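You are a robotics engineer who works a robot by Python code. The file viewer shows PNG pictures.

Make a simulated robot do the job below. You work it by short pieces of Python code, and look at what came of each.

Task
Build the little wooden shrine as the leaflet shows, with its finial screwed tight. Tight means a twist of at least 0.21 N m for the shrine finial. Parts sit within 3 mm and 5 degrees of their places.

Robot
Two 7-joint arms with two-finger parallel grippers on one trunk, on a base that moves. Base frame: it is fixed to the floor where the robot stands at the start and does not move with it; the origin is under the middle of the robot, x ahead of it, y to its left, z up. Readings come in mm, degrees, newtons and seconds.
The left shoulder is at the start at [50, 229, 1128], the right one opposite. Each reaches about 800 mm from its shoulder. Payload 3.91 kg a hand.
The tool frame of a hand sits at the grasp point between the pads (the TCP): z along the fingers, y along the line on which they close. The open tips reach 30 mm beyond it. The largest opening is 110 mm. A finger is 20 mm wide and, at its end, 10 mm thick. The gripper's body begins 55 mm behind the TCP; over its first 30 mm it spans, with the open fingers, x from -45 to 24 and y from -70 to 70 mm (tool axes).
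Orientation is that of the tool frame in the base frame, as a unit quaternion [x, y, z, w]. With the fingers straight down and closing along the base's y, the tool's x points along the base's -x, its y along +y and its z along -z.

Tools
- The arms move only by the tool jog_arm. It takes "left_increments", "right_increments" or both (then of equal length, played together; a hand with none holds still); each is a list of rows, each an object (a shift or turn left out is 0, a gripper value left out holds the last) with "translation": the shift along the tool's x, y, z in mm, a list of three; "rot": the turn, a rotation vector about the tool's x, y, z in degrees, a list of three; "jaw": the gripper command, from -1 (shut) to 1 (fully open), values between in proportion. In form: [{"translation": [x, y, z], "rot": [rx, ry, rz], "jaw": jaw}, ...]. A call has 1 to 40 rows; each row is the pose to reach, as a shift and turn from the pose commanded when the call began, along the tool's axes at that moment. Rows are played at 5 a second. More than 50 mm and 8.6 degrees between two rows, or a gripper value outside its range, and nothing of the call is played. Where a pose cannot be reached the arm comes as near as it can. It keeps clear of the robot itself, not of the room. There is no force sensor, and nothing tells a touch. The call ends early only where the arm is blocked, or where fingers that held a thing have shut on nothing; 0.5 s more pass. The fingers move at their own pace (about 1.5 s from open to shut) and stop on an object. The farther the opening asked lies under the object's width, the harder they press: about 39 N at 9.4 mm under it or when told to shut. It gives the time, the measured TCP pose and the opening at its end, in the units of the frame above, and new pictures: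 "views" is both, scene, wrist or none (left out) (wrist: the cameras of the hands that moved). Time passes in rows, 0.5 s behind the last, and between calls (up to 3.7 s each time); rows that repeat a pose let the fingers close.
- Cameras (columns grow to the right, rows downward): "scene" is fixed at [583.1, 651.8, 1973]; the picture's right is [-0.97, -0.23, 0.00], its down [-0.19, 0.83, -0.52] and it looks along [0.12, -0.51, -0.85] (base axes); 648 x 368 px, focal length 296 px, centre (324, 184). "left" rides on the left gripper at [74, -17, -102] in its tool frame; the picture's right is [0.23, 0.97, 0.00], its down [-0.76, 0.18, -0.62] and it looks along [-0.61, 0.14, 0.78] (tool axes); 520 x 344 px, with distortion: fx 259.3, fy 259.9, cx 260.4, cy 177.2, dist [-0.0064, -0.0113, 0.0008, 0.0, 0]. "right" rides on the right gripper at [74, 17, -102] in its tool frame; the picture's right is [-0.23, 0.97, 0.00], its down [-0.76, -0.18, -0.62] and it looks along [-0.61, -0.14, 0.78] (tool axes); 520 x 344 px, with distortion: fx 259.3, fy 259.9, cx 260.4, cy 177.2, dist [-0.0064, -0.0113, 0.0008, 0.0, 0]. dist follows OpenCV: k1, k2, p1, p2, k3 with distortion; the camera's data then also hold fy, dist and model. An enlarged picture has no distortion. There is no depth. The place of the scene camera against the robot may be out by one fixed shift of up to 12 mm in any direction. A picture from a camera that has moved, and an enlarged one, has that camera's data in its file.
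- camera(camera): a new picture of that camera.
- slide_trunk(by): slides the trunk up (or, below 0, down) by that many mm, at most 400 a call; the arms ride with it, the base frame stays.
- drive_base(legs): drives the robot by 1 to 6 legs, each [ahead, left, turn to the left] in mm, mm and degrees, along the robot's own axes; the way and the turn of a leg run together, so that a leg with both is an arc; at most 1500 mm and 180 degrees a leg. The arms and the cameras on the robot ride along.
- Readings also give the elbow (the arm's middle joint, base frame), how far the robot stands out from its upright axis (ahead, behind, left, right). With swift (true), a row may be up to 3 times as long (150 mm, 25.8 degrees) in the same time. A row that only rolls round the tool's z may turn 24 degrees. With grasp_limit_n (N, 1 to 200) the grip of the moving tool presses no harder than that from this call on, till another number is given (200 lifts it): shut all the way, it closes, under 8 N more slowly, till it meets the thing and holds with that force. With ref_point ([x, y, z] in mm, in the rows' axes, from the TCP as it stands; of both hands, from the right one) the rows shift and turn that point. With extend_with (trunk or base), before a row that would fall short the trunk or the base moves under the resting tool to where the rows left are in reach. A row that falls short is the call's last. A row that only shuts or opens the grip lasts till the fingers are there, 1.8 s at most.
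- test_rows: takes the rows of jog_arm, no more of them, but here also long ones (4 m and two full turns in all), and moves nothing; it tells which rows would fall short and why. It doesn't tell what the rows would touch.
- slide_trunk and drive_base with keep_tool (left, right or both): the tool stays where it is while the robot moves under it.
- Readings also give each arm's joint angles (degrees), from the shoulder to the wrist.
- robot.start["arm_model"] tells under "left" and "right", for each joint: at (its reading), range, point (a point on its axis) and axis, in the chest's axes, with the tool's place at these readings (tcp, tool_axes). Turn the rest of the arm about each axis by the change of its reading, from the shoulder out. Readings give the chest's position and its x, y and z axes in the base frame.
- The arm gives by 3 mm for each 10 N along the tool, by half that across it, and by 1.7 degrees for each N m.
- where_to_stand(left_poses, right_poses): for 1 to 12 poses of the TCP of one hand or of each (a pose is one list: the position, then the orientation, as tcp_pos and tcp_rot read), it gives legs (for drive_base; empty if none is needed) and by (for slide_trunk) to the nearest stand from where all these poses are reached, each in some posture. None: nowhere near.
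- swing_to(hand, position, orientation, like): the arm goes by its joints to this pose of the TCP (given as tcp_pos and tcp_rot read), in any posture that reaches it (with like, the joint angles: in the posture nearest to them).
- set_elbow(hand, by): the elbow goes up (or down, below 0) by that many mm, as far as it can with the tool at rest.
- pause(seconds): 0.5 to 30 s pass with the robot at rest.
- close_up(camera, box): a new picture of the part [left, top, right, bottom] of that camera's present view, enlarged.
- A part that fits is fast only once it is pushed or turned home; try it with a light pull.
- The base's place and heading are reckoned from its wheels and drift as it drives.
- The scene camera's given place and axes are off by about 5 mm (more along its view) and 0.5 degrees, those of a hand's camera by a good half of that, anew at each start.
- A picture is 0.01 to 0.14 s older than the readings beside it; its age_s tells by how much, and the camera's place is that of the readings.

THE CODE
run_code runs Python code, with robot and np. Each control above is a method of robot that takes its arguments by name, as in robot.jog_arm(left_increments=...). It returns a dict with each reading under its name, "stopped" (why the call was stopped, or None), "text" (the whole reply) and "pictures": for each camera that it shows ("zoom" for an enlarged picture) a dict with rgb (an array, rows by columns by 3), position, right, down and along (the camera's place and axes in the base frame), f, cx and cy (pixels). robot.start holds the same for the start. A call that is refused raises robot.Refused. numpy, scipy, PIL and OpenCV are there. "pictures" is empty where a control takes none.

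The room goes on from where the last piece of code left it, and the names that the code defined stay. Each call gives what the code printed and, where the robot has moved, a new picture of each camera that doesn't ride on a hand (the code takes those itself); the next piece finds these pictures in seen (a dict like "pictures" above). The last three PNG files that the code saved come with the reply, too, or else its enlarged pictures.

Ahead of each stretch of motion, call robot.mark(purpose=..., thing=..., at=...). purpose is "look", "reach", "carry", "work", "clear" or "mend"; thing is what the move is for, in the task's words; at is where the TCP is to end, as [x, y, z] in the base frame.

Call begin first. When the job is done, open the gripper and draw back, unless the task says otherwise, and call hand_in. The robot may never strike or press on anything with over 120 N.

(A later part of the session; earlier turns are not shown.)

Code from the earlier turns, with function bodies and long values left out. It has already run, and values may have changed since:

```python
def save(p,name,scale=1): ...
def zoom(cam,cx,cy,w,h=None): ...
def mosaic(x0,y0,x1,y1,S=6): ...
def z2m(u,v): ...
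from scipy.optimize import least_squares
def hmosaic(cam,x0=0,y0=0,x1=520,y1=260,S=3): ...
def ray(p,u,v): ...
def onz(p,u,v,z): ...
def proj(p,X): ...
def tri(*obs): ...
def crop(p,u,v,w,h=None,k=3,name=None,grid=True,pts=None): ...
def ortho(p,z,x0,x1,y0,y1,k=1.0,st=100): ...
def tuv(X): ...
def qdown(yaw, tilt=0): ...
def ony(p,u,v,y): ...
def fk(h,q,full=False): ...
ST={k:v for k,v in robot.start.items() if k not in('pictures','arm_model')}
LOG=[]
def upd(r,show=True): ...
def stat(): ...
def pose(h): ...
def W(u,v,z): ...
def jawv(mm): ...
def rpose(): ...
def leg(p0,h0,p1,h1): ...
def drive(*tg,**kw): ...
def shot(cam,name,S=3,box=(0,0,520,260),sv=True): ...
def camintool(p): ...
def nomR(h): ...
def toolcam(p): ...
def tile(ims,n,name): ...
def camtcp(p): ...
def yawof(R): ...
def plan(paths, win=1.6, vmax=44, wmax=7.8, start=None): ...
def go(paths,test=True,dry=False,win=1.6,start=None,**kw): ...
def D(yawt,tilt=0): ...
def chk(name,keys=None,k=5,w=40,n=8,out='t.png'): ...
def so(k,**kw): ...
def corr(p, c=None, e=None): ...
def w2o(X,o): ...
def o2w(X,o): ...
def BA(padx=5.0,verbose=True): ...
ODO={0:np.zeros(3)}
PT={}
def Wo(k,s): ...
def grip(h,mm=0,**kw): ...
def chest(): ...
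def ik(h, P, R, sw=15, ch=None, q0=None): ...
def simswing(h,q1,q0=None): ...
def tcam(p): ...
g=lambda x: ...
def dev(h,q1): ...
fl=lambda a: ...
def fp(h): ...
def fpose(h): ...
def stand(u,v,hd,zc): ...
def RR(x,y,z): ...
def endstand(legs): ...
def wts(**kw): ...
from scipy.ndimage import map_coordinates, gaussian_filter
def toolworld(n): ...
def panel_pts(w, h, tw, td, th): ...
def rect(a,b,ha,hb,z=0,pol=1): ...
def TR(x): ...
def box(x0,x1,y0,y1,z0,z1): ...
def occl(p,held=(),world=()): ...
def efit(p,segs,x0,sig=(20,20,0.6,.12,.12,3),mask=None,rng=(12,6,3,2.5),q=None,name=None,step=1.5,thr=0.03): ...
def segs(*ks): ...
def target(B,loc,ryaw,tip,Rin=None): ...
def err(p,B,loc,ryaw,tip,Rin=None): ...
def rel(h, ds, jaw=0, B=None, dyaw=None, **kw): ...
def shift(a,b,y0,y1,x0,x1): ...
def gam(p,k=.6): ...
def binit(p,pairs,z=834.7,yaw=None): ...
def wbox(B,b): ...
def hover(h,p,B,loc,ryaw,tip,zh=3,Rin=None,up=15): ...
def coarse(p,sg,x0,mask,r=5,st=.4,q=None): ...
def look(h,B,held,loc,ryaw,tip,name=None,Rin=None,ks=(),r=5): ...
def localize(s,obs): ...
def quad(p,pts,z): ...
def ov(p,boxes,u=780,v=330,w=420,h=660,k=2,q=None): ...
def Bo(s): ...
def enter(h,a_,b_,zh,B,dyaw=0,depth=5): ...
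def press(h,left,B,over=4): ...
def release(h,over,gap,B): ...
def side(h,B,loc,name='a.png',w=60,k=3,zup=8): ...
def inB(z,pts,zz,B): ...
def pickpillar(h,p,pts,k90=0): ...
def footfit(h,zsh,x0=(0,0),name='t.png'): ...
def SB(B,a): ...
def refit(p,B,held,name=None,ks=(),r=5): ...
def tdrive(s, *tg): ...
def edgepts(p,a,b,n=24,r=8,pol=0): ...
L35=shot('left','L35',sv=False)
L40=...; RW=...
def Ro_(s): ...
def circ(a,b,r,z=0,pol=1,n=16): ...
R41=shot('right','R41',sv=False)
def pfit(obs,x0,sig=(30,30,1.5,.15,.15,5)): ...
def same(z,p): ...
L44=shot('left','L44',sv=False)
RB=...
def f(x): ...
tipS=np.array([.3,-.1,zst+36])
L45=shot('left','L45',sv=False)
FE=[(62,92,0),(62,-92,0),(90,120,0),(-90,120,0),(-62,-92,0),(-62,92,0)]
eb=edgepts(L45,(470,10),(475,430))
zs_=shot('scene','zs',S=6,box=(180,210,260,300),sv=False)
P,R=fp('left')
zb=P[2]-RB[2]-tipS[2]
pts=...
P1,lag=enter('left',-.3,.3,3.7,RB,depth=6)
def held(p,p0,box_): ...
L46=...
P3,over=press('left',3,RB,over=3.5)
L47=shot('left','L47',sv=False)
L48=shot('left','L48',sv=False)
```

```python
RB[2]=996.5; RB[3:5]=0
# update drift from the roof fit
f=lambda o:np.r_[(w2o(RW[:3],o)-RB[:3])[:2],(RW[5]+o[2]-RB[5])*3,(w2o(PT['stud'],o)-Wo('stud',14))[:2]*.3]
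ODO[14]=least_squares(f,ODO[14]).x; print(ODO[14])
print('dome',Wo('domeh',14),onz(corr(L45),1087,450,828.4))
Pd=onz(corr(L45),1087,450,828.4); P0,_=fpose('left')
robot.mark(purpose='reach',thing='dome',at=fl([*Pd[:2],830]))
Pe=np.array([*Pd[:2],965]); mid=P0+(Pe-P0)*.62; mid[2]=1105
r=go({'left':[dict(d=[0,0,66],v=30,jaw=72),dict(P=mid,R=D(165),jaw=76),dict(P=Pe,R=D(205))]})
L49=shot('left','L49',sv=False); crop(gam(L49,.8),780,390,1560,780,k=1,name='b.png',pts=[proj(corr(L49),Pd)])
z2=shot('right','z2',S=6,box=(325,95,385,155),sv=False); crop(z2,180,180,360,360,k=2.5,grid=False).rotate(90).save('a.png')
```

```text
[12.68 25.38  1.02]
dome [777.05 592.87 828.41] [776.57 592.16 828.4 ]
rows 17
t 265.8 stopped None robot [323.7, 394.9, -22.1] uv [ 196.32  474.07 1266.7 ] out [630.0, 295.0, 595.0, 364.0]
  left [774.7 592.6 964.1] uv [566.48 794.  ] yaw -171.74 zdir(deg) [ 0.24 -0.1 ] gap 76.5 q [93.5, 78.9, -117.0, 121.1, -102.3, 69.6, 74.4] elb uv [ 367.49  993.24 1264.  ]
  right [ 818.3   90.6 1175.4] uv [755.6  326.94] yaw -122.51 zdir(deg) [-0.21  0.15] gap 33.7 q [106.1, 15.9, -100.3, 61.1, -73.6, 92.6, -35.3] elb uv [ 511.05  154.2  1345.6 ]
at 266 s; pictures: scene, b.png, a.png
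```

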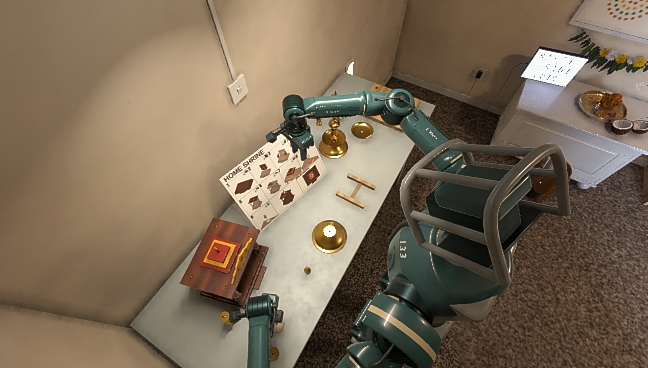

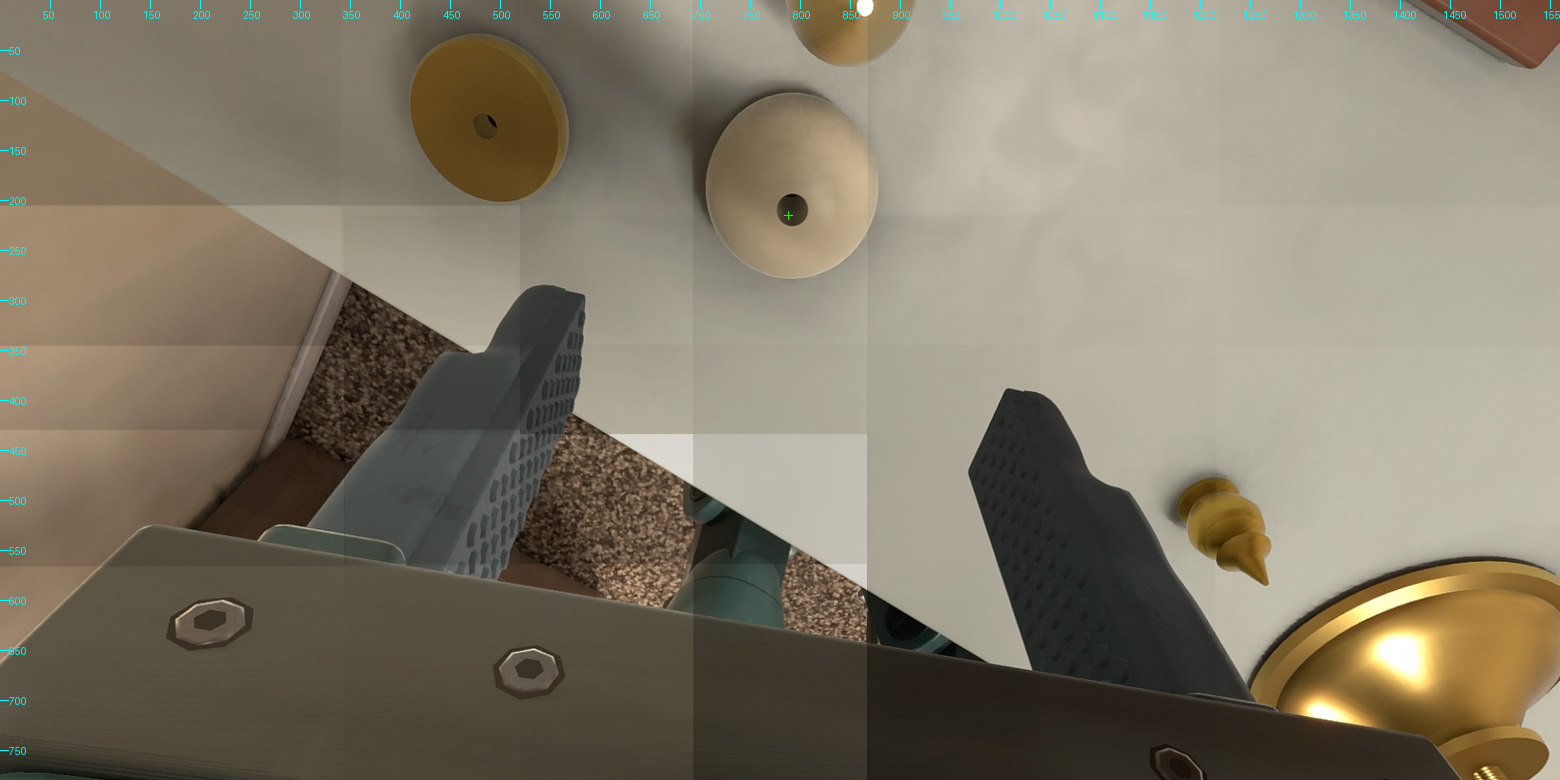

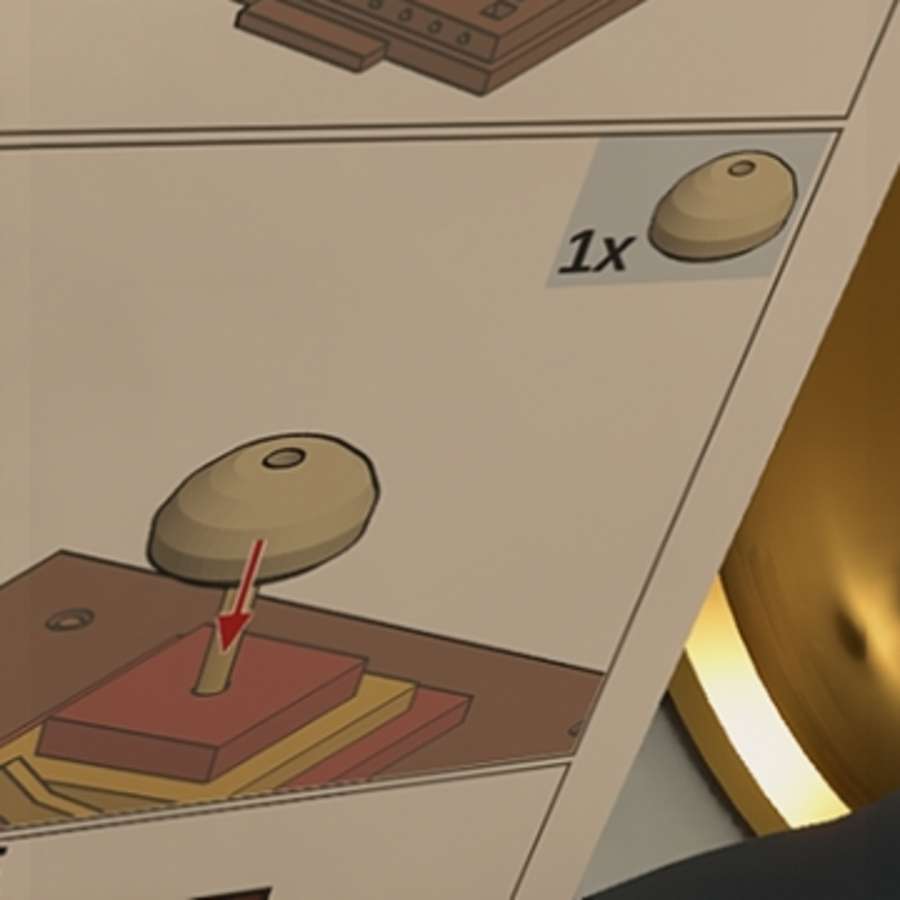

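```python
q=corr(L49)
for a in [(353,286),(283,445)]: print('skirting',tuv(o2w(onz(q,*a,0),ODO[14])))
print('elbow',tuv(o2w(np.array(ST['left_elbow']),ODO[14])))
print('hole',tri((q,792.5,210),(corr(L45),1087,450)))
def ringpts(p,c,r,n=48,w=10,ang=(0,360),asp=1):
    I=np.log(gaussian_filter(p['rgb'].astype(np.float32),(1,1,0))+12); out=[]
    for t in np.radians(np.linspace(*ang,n,endpoint=False)):
        d=np.array([np.cos(t),np.sin(t)*asp]); s=np.arange(r-w,r+w,.25); pts=np.array(c)+d*s[:,None]
        G=np.stack([np.gradient(map_coordinates(I[...,ch],[pts[:,1],pts[:,0]],order=3,prefilter=False,mode='nearest')) for ch in range(3)],-1)
        out.append(pts[(np.abs(G).mean(-1)+np.abs(G[:,0]-G[:,2])).argmax()])
    return np.array(out)
def cfit(q,pts,z):
    X=np.array([onz(q,*a,z) for a in pts])[:,:2]
    s=least_squares(lambda x:np.linalg.norm(X-x[:2],axis=1)-x[2],[*X.mean(0),20],loss='cauchy',f_scale=.2); return s.x,np.median(np.abs(s.fun))
o=ringpts(L49,(792,185),86,asp=1.08); h=ringpts(L49,(792.5,210),15.5,w=5)
for zz in (803,806,809): print(zz,cfit(q,o,zz))
for zz in (824,826,828,830): print(zz,cfit(q,h,zz))
print('lamp finial tip',tri((q,865,6),(corr(L40) | {'position':w2o(o2w(corr(L40)['position'],ODO[13]),ODO[14])},279,121)))
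print('finial tip',tri((q,1268,584),(corr(L45),1436,98),(corr(L44),1228,156)))
crop(gam(L49,.8),792,185,220,220,k=4,name='a.png',pts=np.r_[o,h])
```

```text
skirting [ -55.53 1040.67    0.  ]
skirting [-384.67 1042.22    0.  ]
elbow [ 380.    971.08 1264.  ]
hole (array([778.13, 591.45, 830.09]), array([0.56, 0.56]))
803 (array([776.3 , 590.84,  27.52]), np.float64(0.09922253408265469))
806 (array([777.03, 591.16,  27.2 ]), np.float64(0.097454454020097))
809 (array([777.76, 591.48,  26.89]), np.float64(0.09569646937240961))
824 (array([777.09, 591.19,   4.49]), np.float64(0.024320202947357483))
826 (array([777.61, 591.42,   4.45]), np.float64(0.024120901784277837))
828 (array([778.13, 591.65,   4.41]), np.float64(0.023921521309803406))
830 (array([778.65, 591.88,   4.38]), np.float64(0.023722065194283992))
lamp finial tip (array([833.39, 599.5 , 890.1 ]), array([0.49, 0.49]))
finial tip (array([724.64, 382.44, 852.33]), array([1.15, 0.8 , 0.89]))
at 266 s; pictures: a.png
```

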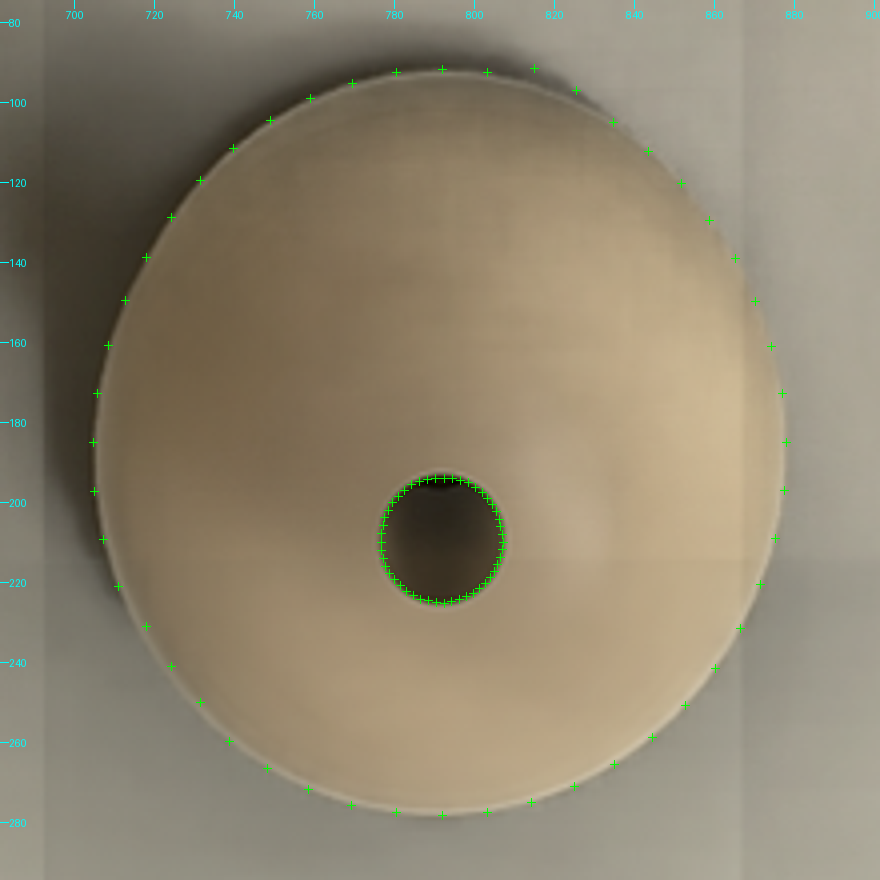

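```python
Pd=np.array([778.0,591.6,831.5])
r=go({'left':[dict(P=Pd+[0,0,36],R=qdown(-171.8),jaw=70,v=30),dict(P=Pd,v=15)]},start={'left':camtcp(L49)})
L50=shot('left','L50',sv=False); Pq,_=fp('left'); zt=Pq[2]-827.7
t=tcam(L50); c0=proj(t,[0,0,zt]); print(c0)
crop(gam(L50,.8),780,330,1000,660,k=1.3,name='a.png',pts=[c0]+[proj(t,[27*np.cos(a),27*np.sin(a),zt+18]) for a in np.arange(12)*np.pi/6])
```

```text
rows 7
t 267.6 stopped None robot [323.7, 394.9, -22.1] uv [ 196.39  474.19 1267.1 ] out [630.0, 295.0, 575.0, 364.0]
  left [776.7 591.6 832.2] uv [568.69 793.63] yaw -171.98 zdir(deg) [-0.12  0.11] gap 70.4 q [75.3, 66.3, -120.9, 105.4, -111.7, 50.0, 78.9] elb uv [ 424.11  961.15 1221.9 ]
  right [ 818.3   90.4 1176.8] uv [755.66 326.75] yaw -122.51 zdir(deg) [-0.16  0.05] gap 33.7 q [106.1, 15.9, -100.3, 61.1, -73.6, 92.6, -35.3] elb uv [ 511.28  152.07 1347.5 ]
left P [777.28 591.55 832.46] uv [569.25 793.75] yaw -171.94 tilt [-0.08  0.11]
[791.43 467.78]
at 268 s; pictures: scene, a.png
```

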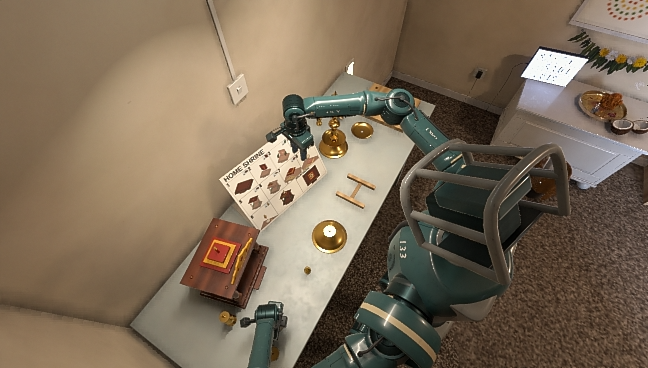

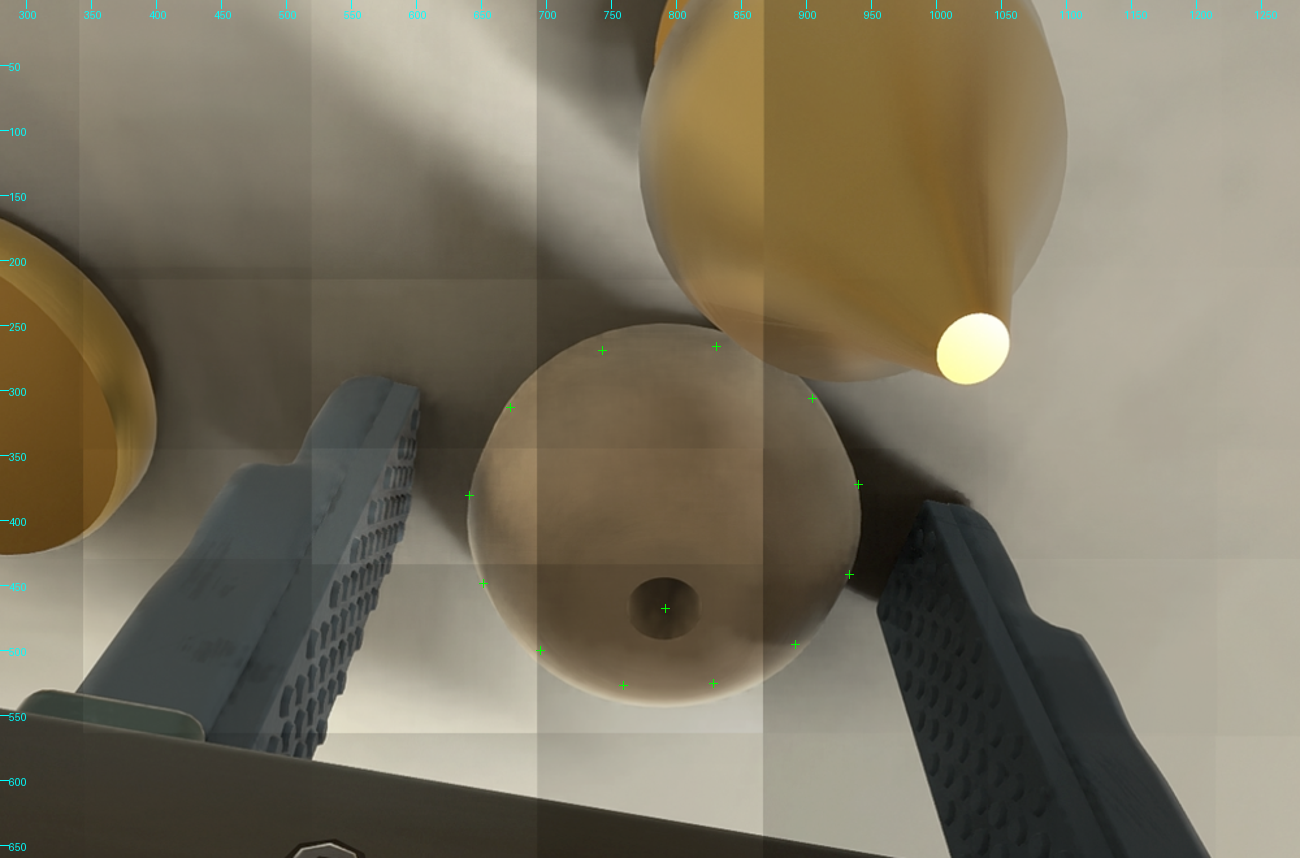

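```python
r=robot.jog_arm(left_increments=[{'jaw':-1,'translation':[0,0,1.5]}]*3); upd(r)
L51=shot('left','L51',sv=False); Pdm,_=fp('left')
robot.mark(purpose='carry',thing='dome',at=fl(SB(RB,[0,0,36+33.5])))
away=W(0,-1,0)-W(0,0,0)
r=go({'left':[dict(d=[0,0,16],v=7,jaw=0),dict(d=away*8+[-4,0,60],v=24,jaw=0)]})
L52=shot('left','L52',sv=False)
tile([crop(gam(p,.8),790,400,460,400,k=1.7,pts=[c0]) for p in(L51,L52)],2,'a.png')
```

```text
t 268.7 stopped None robot [323.7, 394.9, -22.1] uv [ 196.42  474.1  1267.  ] out [630.0, 295.0, 575.0, 364.0]
  left [777.6 592.5 831.6] uv [569.28 794.75] yaw -171.98 zdir(deg) [-0.12  0.11] gap 51.0 q [75.2, 66.2, -120.9, 105.1, -111.6, 49.9, 78.7] elb uv [ 424.11  961.15 1221.9 ]
  right [ 817.9   90.  1176.5] uv [755.39 326.25] yaw -122.51 zdir(deg) [-0.21  0.15] gap 33.7 q [106.1, 15.9, -100.4, 61.1, -73.6, 92.6, -35.3] elb uv [ 511.28  152.07 1347.5 ]
left P [777.61 592.27 831.36] uv [569.36 794.54] yaw -171.92 tilt [-0.13  0.1 ]
rows 7
t 270.4 stopped None robot [323.7, 394.9, -22.1] uv [ 196.42  474.1  1267.  ] out [630.0, 295.0, 588.0, 364.0]
  left [771.  583.9 906.8] uv [565.5 784.6] yaw -171.98 zdir(deg) [-0.12  0.11] gap 51.0 q [82.7, 73.4, -116.3, 116.4, -108.2, 61.8, 78.2] elb uv [ 394.43  981.12 1246.7 ]
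  right [ 817.9   90.  1176.5] uv [755.39 326.25] yaw -122.51 zdir(deg) [-0.21  0.15] gap 33.7 q [106.1, 15.9, -100.4, 61.1, -73.6, 92.6, -35.3] elb uv [ 512.19  150.16 1348.8 ]
at 270 s; pictures: scene, a.png
```

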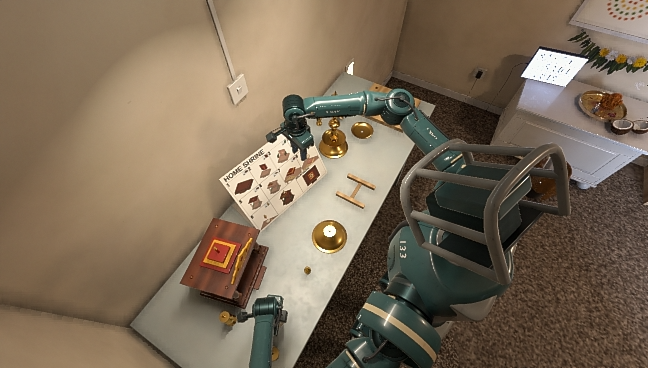

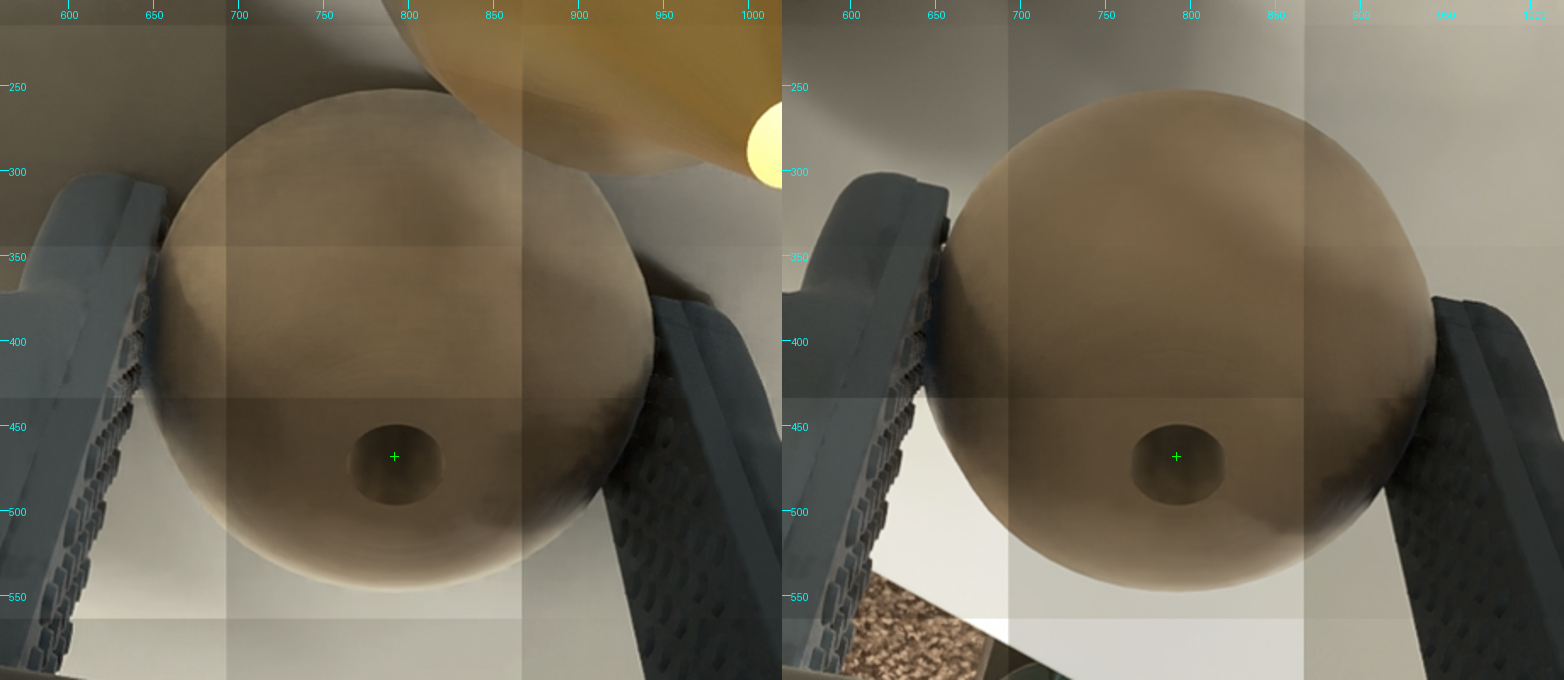

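```python
t=tcam(L52); hh=ringpts(L52,(792,473),27.5,w=6,asp=.87); zdt=Pdm[2]-827.7
for zz in (zdt-1,zdt,zdt+1): print(zz,cfit(t,hh,zz))
tipD=np.array([*cfit(t,hh,zdt)[0][:2],Pdm[2]-797.7]); print(tipD)
RY=186
P,R=target(RB,[-28,6,74.3+17],RY,tipD)
r=go({'left':[dict(P=SB(RB,[-175,88,90]),jaw=0,v=34),dict(P=P,R=R,v=30)]})
L53=shot('left','L53',sv=False)
FE=[(0,0,74.3),(-62,92,0),(-62,-92,0),(-90,120,0),(-90,-120,0)]+[(sa*27.4,sb*27.4,36) for sa in(-1,1) for sb in(-1,1)]
uv=[proj(corr(L53),SB(RB,a)) for a in FE]; print(np.array(uv))
crop(gam(L53,.8),780,390,1560,780,k=1,name='b.png',pts=uv)
```

```text
2.658719177574085 (array([0.31, 0.07, 4.51]), np.float64(0.0313465654629872))
3.658719177574085 (array([-0.35,  0.25,  4.55]), np.float64(0.031529615333909966))
4.658719177574085 (array([-1.01,  0.42,  4.6 ]), np.float64(0.03171172999568794))
[-0.35  0.25 33.66]
rows 13
t 273.4 stopped None robot [323.7, 394.9, -22.1] uv [ 196.42  474.1  1267.  ] out [658.0, 295.0, 477.0, 364.0]
  left [ 970.6  457.5 1120.6] uv [793.42 722.39] yaw -174.84 zdir(deg) [-0.12  0.11] gap 51.0 q [100.5, 39.8, -100.4, 67.0, -81.2, 90.0, 53.5] elb uv [ 528.16  861.52 1307.5 ]
  right [ 817.9   90.  1176.6] uv [755.39 326.25] yaw -122.36 zdir(deg) [-0.1  -0.06] gap 33.7 q [106.1, 15.9, -100.4, 61.1, -73.6, 92.6, -35.3] elb uv [ 510.73  152.53 1349.9 ]
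[[ 877.51  233.85]
 [ 472.05  248.52]
 [1034.89  432.95]
 [ 367.79  305.77]
 [1062.16  517.58]
 [ 919.03  324.55]
 [ 712.87  252.83]
 [1030.65   95.8 ]
 [ 789.48   -7.23]]
at 273 s; pictures: scene, b.png
```

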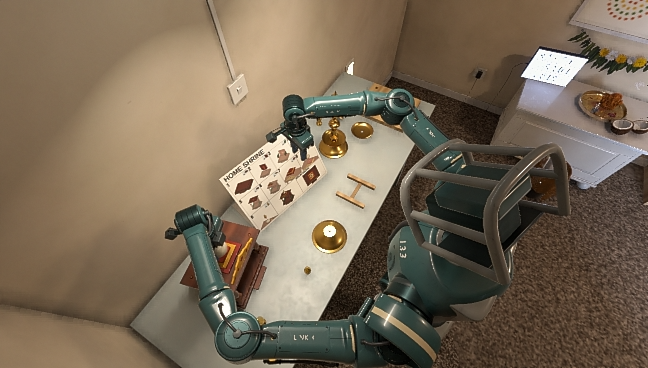

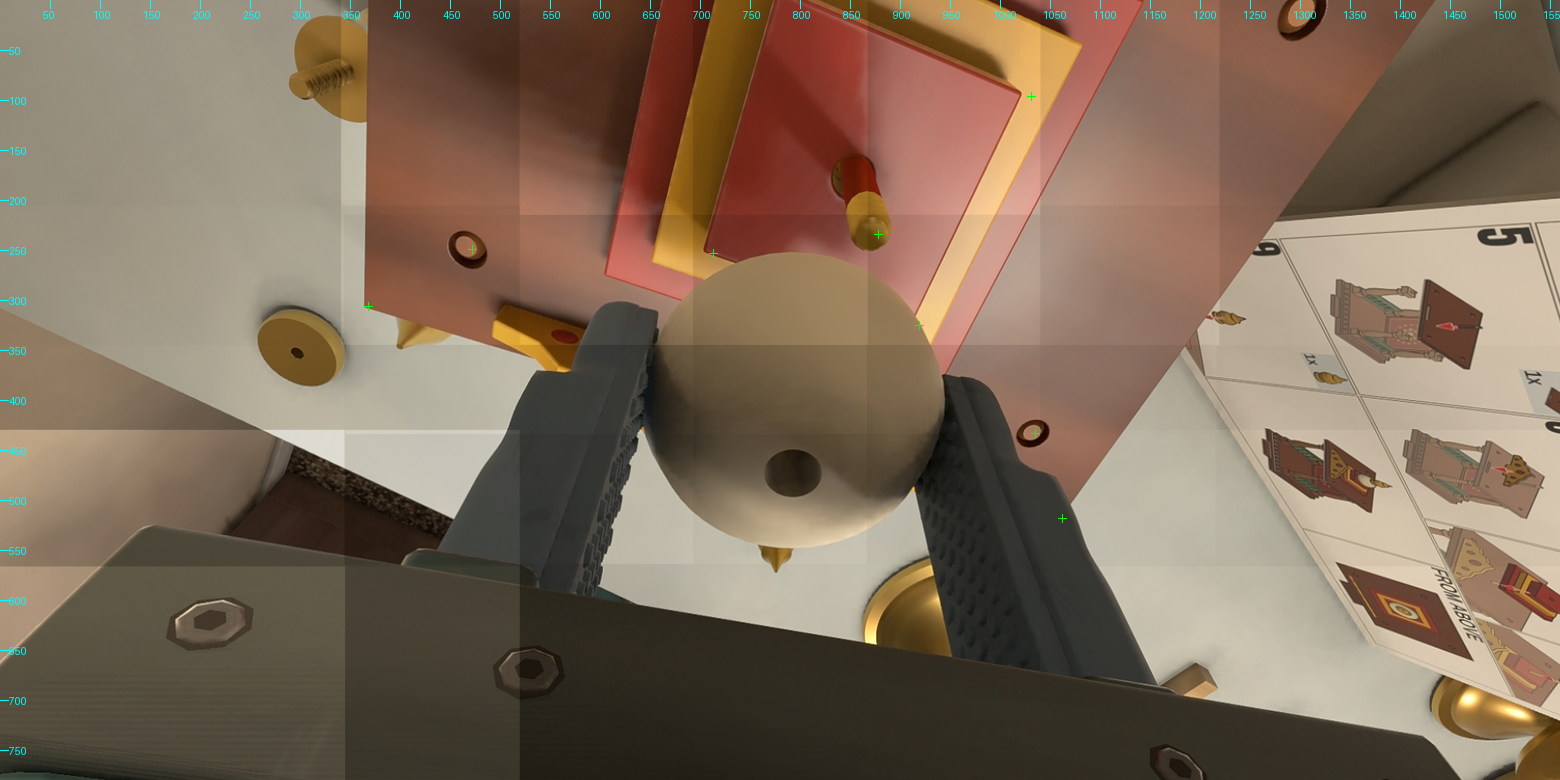

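```python
q=corr(L53)
tile([crop(gam(L53,.7),*u,56,56,k=7,pts=[u]) for u in [(467.5,249.5),(1033,433.5),(364,307),(1303,13),(871,233),(1021,93),(1081,45),(605,274)]],4,'a.png')
RB=pfit([(q,(-62,92,0),(467.5,249.5)),(q,(-62,-92,0),(1033,433.5)),(q,(-90,120,0),(364,307)),(q,(62,-92,0),(1303,13)),(q,(0,0,74.3),(871,233))],RB,sig=(30,30,1,.15,.15,5))
print(inB(L53,[(871,233)],74.3,RB))
```

```text
pose [996.57 450.79 997.24  -0.1    0.02  -0.84] res [ 0.2 -0.2  0.1 -0.2 -0.2 -0.1 -0.4 -0.2  0.3  0.4]
[[ 0.07  0.21 74.3 ]]
at 273 s; pictures: a.png
```

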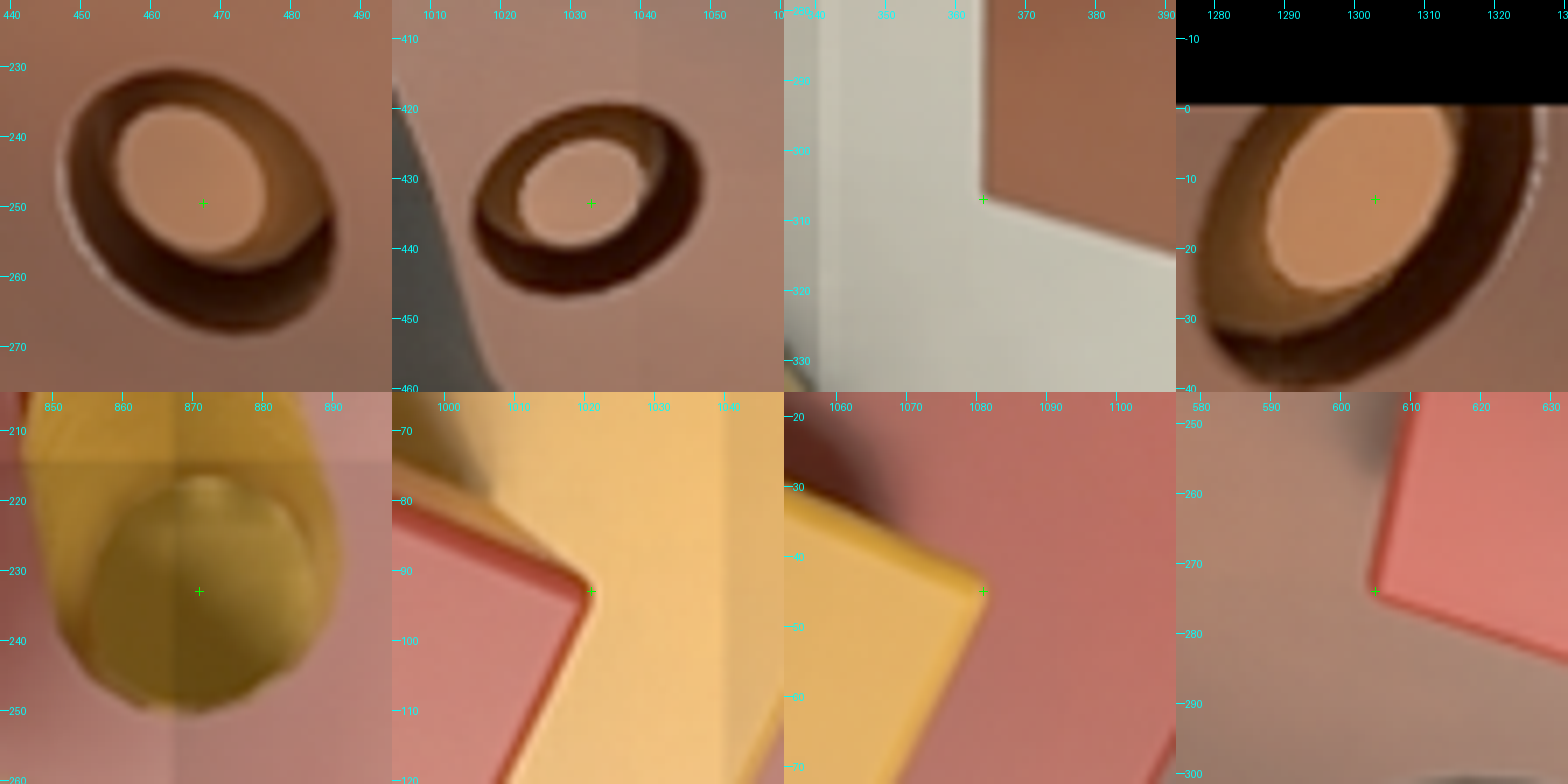

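```python
ST1=inB(L53,[(1021,93)],36,RB)[0]; ST2=inB(L53,[(1081,45)],24,RB)[0]; print(ST1,ST2)
P,R=target(RB,[0,0,74.3+3.5],RY,tipD)
r=go({'left':[dict(P=P+[0,0,5],R=R,jaw=0,v=18),dict(P=P,v=8)]},start={'left':camtcp(L53)})
L54=shot('left','L54',sv=False); e=err(L54,RB,[0,0,74.3],RY,tipD)
FE=[(-62,92,0),(-62,-92,0),(-90,120,0),(62,-92,0),tuple(ST1),tuple(ST2),(90,-120,0)]
uv=[proj(corr(L54),SB(RB,a)) for a in FE]; print(np.array(uv))
tile([crop(gam(L54,.7),*u,56,56,k=7,pts=[u]) for u in uv+[(792,473)]],4,'a.png')
```

```text
[ 27.3 -26.2  36. ] [ 38.98 -37.5   24.  ]
rows 4
t 274.5 stopped None robot [323.7, 394.9, -22.1] uv [ 196.42  474.1  1267.  ] out [685.0, 295.0, 452.0, 364.0]
  left [ 998.   448.7 1107.9] uv [822.2  722.03] yaw -174.73 zdir(deg) [ 0.02 -0.46] gap 51.0 q [98.0, 34.8, -100.1, 56.2, -81.2, 88.8, 47.9] elb uv [ 544.11  836.5  1298.4 ]
  right [ 817.9   90.1 1176.6] uv [755.36 326.35] yaw -122.51 zdir(deg) [-0.1  -0.06] gap 33.7 q [106.1, 15.9, -100.4, 61.1, -73.6, 92.6, -35.3] elb uv [ 510.73  152.53 1349.9 ]
tip error (a,b,z) [ 1.17 -1.83  4.62] yaw err 0.01 tilt [-0.03 -0.41]
[[ 412.88  345.11]
 [ 973.96  508.78]
 [ 312.91  397.64]
 [1211.44  131.63]
 [ 932.55  224.01]
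 [ 992.15  174.02]
 [1388.58   50.58]]
at 275 s; pictures: scene, a.png
```

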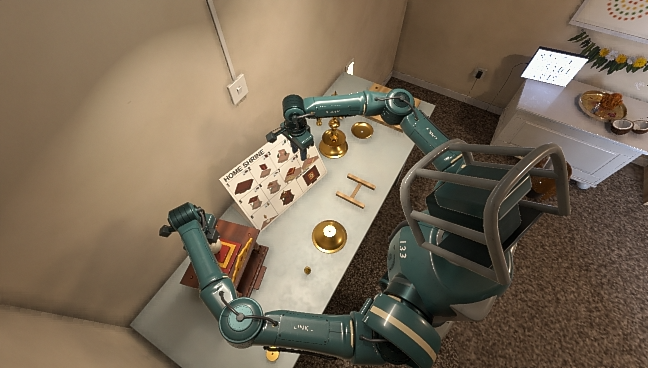

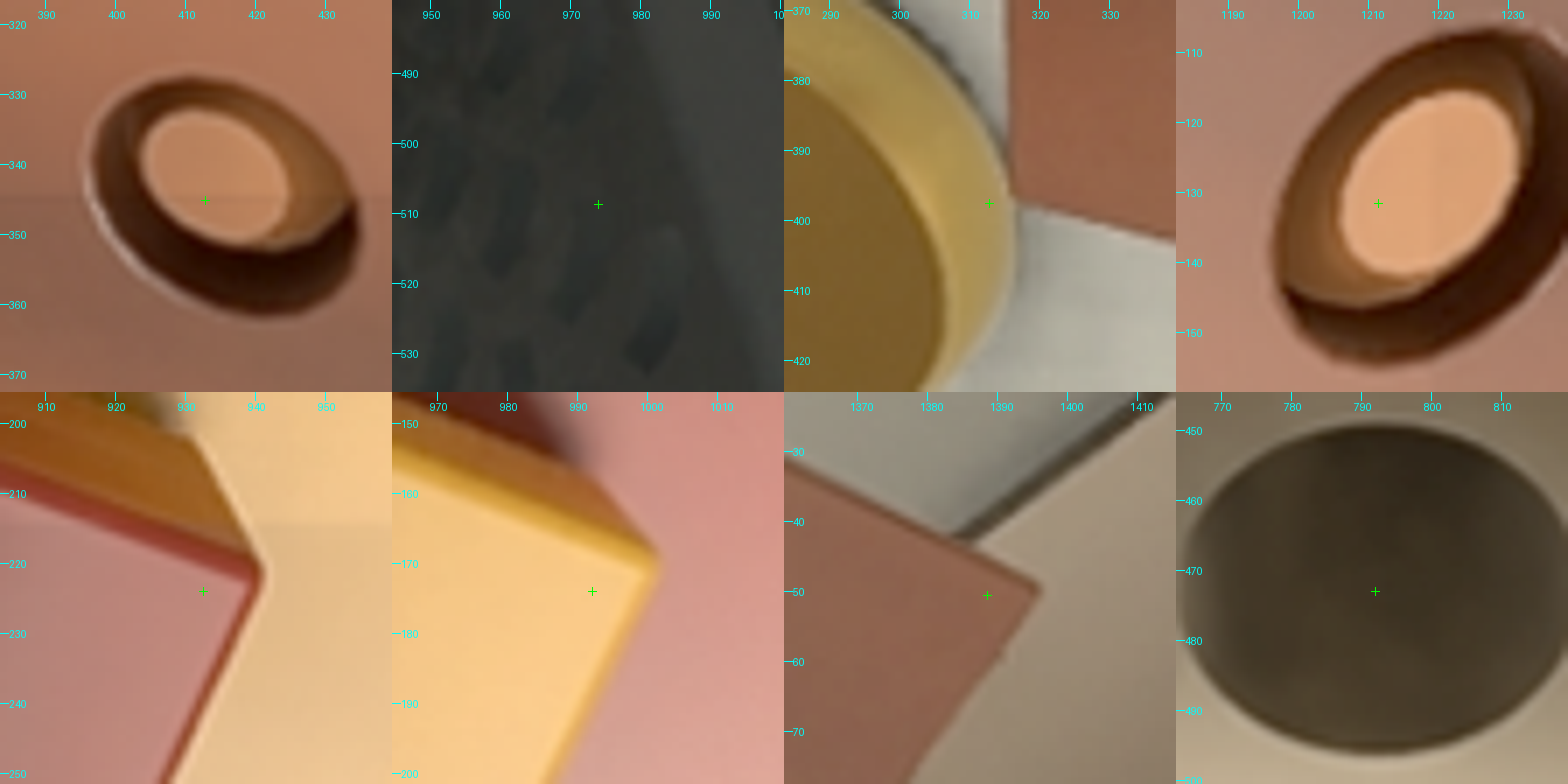

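```python
q=corr(L54)
RB2=pfit([(q,(-62,92,0),(415.3,344.8)),(q,(-90,120,0),(316,397.8)),(q,(62,-92,0),(1219.7,130.7)),(q,ST1,(941.2,221.6)),(q,ST2,(1001.3,170.3)),(q,(90,-120,0),(1396.6,49.4))],RB,sig=(30,30,1,.15,.15,5))
e=err(L54,RB2,[0,0,74.3],RY,tipD)
```

```text
pose [997.59 449.4  997.91   0.02   0.24  -0.91] res [ 1.2 -0.4 -0.5 -0.5 -0.3 -0.5 -0.1  0.2 -0.7  1.6  0.6 -0.4]
tip error (a,b,z) [-0.18 -0.28  3.95] yaw err 0.08 tilt [-0.03 -0.41]
at 275 s; pictures: none, as the robot has not moved
```

```python
P1,lag=enter('left',.15,.4,4,RB,depth=5)
L55=shot('left','L55',sv=False); hh=ringpts(L55,(792,473),27.5,w=8,asp=.87); c=cfit(tcam(L55),hh,zdt); print(c)
if lag<1.6 and np.linalg.norm(c[0][:2]-tipD[:2])<.7:
    h=P1[2]-RB[2]-tipD[2]-36; print(h)
    P2,_=rel('left',[(0,0,-z) for z in (4,11,19,h-7,h-3)],B=RB); print('went',P1[2]-P2[2],h-3)
    L55=shot('left','L55',sv=False); e=err(L55,RB,[0,0,36],RY,tipD)
crop(gam(L55,.8),780,330,1000,660,k=1.3,name='a.png')
```

```text
t 275.7 stopped None gap 51.0
left P [ 997.32  450.85 1098.81] uv [820.92 723.89] yaw -174.90 tilt [-0.08 -0.35]
lag -1.0
(array([-0.28,  0.23,  4.53]), np.float64(0.0157971991043917))
31.9107861500878
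t 277.0 stopped None gap 51.0
left P [ 997.6   450.36 1070.98] uv [821.33 723.5 ] yaw -174.86 tilt [-0.04 -0.39]
went 27.830045548158978 28.9107861500878
tip error (a,b,z) [ 0.9  -1.52  4.96] yaw err -0.10 tilt [-0.01 -0.36]
at 277 s; pictures: scene, a.png
```

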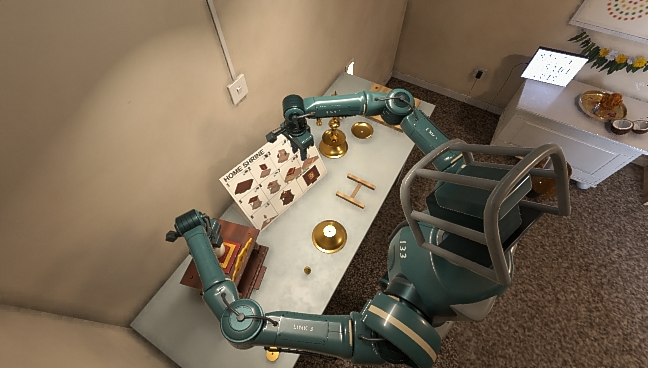

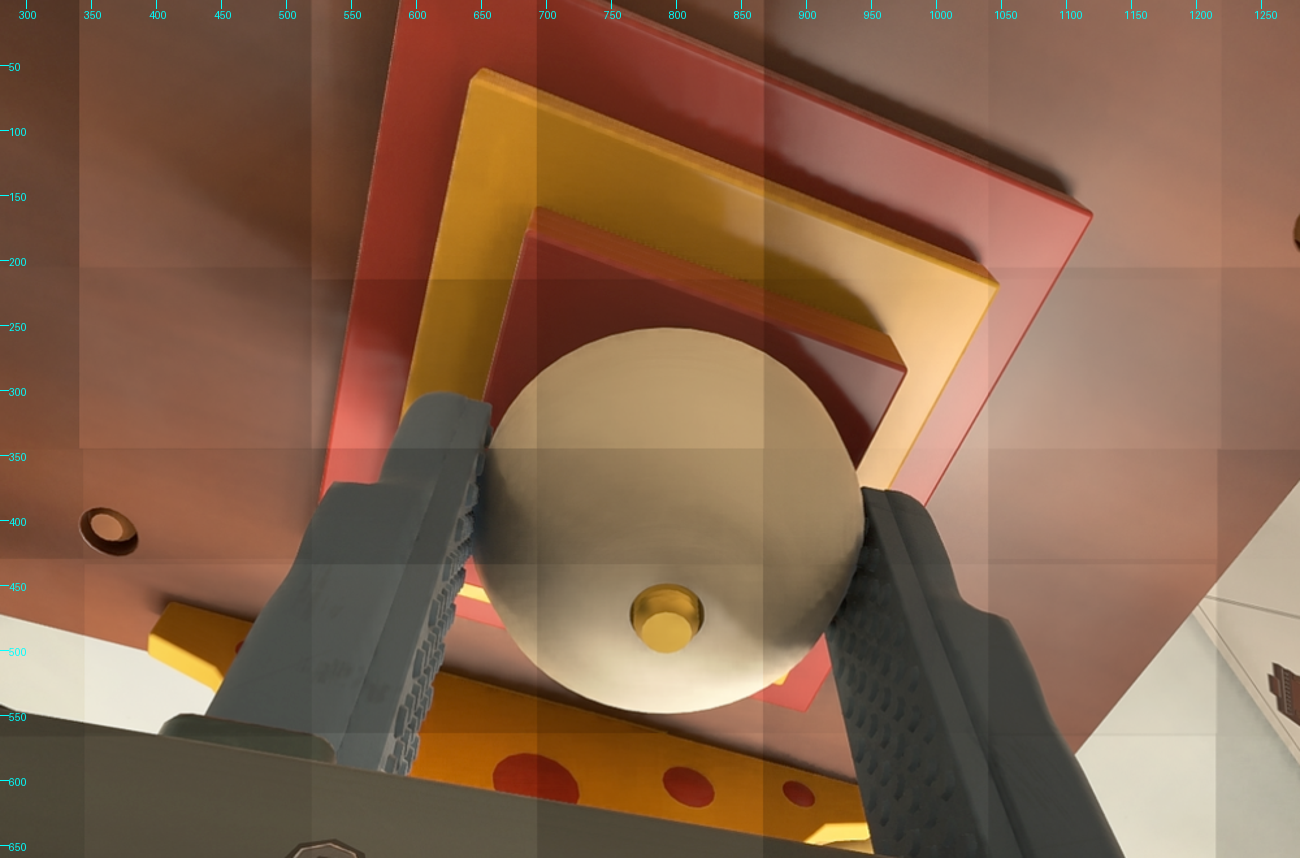

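```python
P3,over=press('left',4.5,RB,over=3.3)
L56=shot('left','L56',sv=False); e=err(L56,RB,[0,0,36],RY,tipD)
if over>1.8:
    robot.mark(purpose='clear',thing='dome',at=fl(P3+[0,0,55]))
    release('left',over,68,RB)
    L57=shot('left','L57',sv=False)
    Pf=np.array([724.6,382.4,832.])
    robot.mark(purpose='reach',thing='shrine finial',at=fl(Pf))
    P0,_=fpose('left'); Pe=np.array([*Pf[:2],925]); mid=P0+(Pe-P0)*.6; mid[2]=1105
    r=go({'left':[dict(d=[0,0,56],v=26,jaw=68),dict(P=mid,R=D(222),jaw=50),dict(P=Pe,R=D(240))]})
    L58=shot('left','L58',sv=False); crop(gam(L58,.8),780,390,1560,780,k=1,name='b.png',pts=[proj(corr(L58),[*Pf[:2],z]) for z in (797.7,852.3)])
    tile([crop(gam(p,.8),790,400,460,400,k=1.7) for p in(L56,L57)],2,'a.png')
    Sq2=shot('scene','Sq2',S=6,box=(168,200,288,320),sv=False); save(gam(Sq2,.7),'c.png',1.5)
```

```text
t 278.0 stopped None gap 51.0
left P [ 997.13  450.48 1062.91] uv [820.84 723.47] yaw -174.83 tilt [-0.02 -0.43]
went 8.1 over -0.3
tip error (a,b,z) [-0.16 -0.82 -3.97] yaw err -0.05 tilt [-0.04 -0.42]
at 278 s; pictures: scene, 2059_zoom.png, 2060_zoom.png, 2061_zoom.png
```

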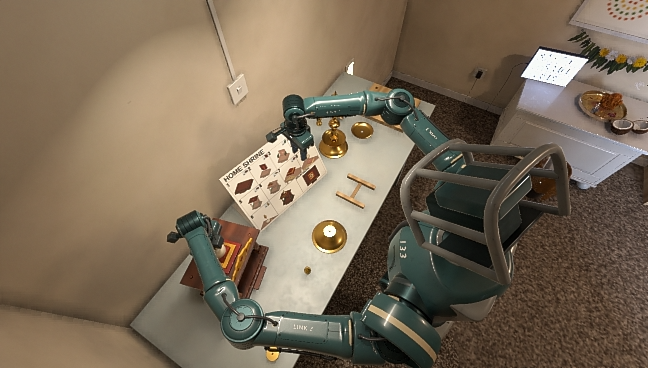

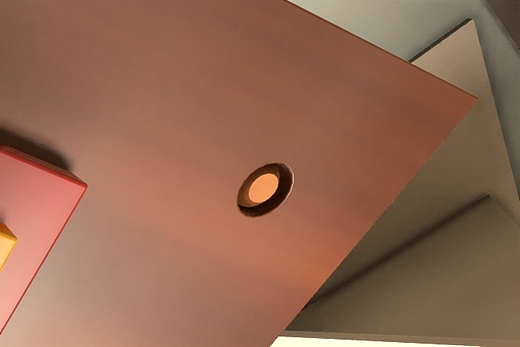

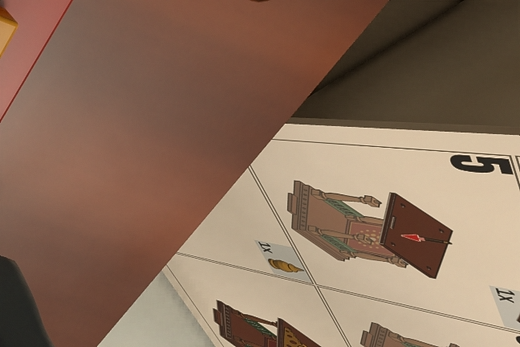

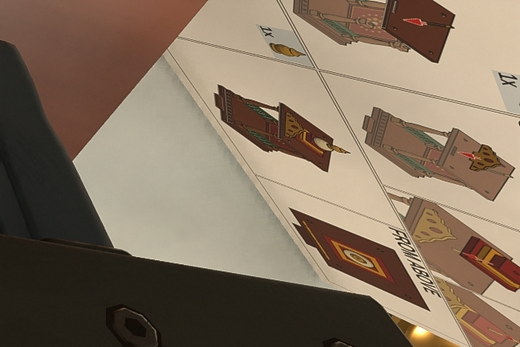

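```python
tile([crop(gam(p,.8),820,340,600,480,k=1.3,pts=[(792,473)]) for p in(L55,L56)],2,'a.png')
print([ (l['left_tcp_pos'],l['left_joint angles'],l['chest position']) for l in LOG[-3:]])
```

```text
[([997.8, 450.8, 1098.2], [97.1, 34.9, -100.2, 56.5, -81.5, 87.9, 48.0], [327.1, 395.5, 1267.0]), ([997.4, 450.9, 1070.1], [94.3, 34.9, -100.6, 56.5, -82.3, 85.0, 48.1], [327.0, 395.6, 1266.9]), ([997.5, 450.4, 1062.9], [93.6, 34.9, -100.7, 56.5, -82.5, 84.2, 48.1], [326.5, 395.4, 1267.0])]
at 278 s; pictures: a.png
```

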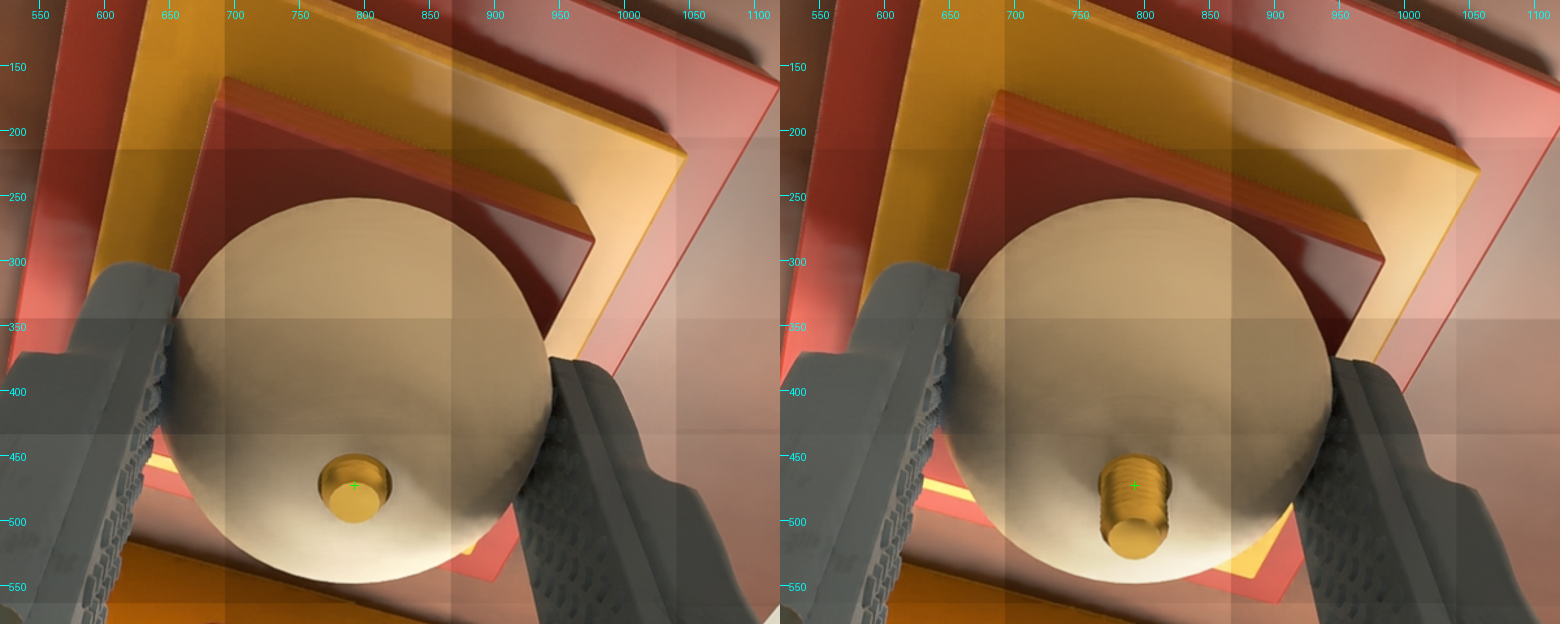

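```python
P3b,_=rel('left',[(0,0,-2),(0,0,-4)],B=RB); over=4-(P3[2]-P3b[2]); print('over',over)
L56b=shot('left','L56b',sv=False)
tile([crop(gam(p,.8),820,420,400,320,k=2,pts=[(792,473),(792,514),(985,299)]) for p in(L56,L56b)],2,'a.png')
```

```text
t 278.5 stopped None gap 51.0
left P [ 997.14  450.45 1062.8 ] uv [820.86 723.45] yaw -174.81 tilt [-0.02 -0.33]
over 3.892964131714507
at 278 s; pictures: scene, a.png
```

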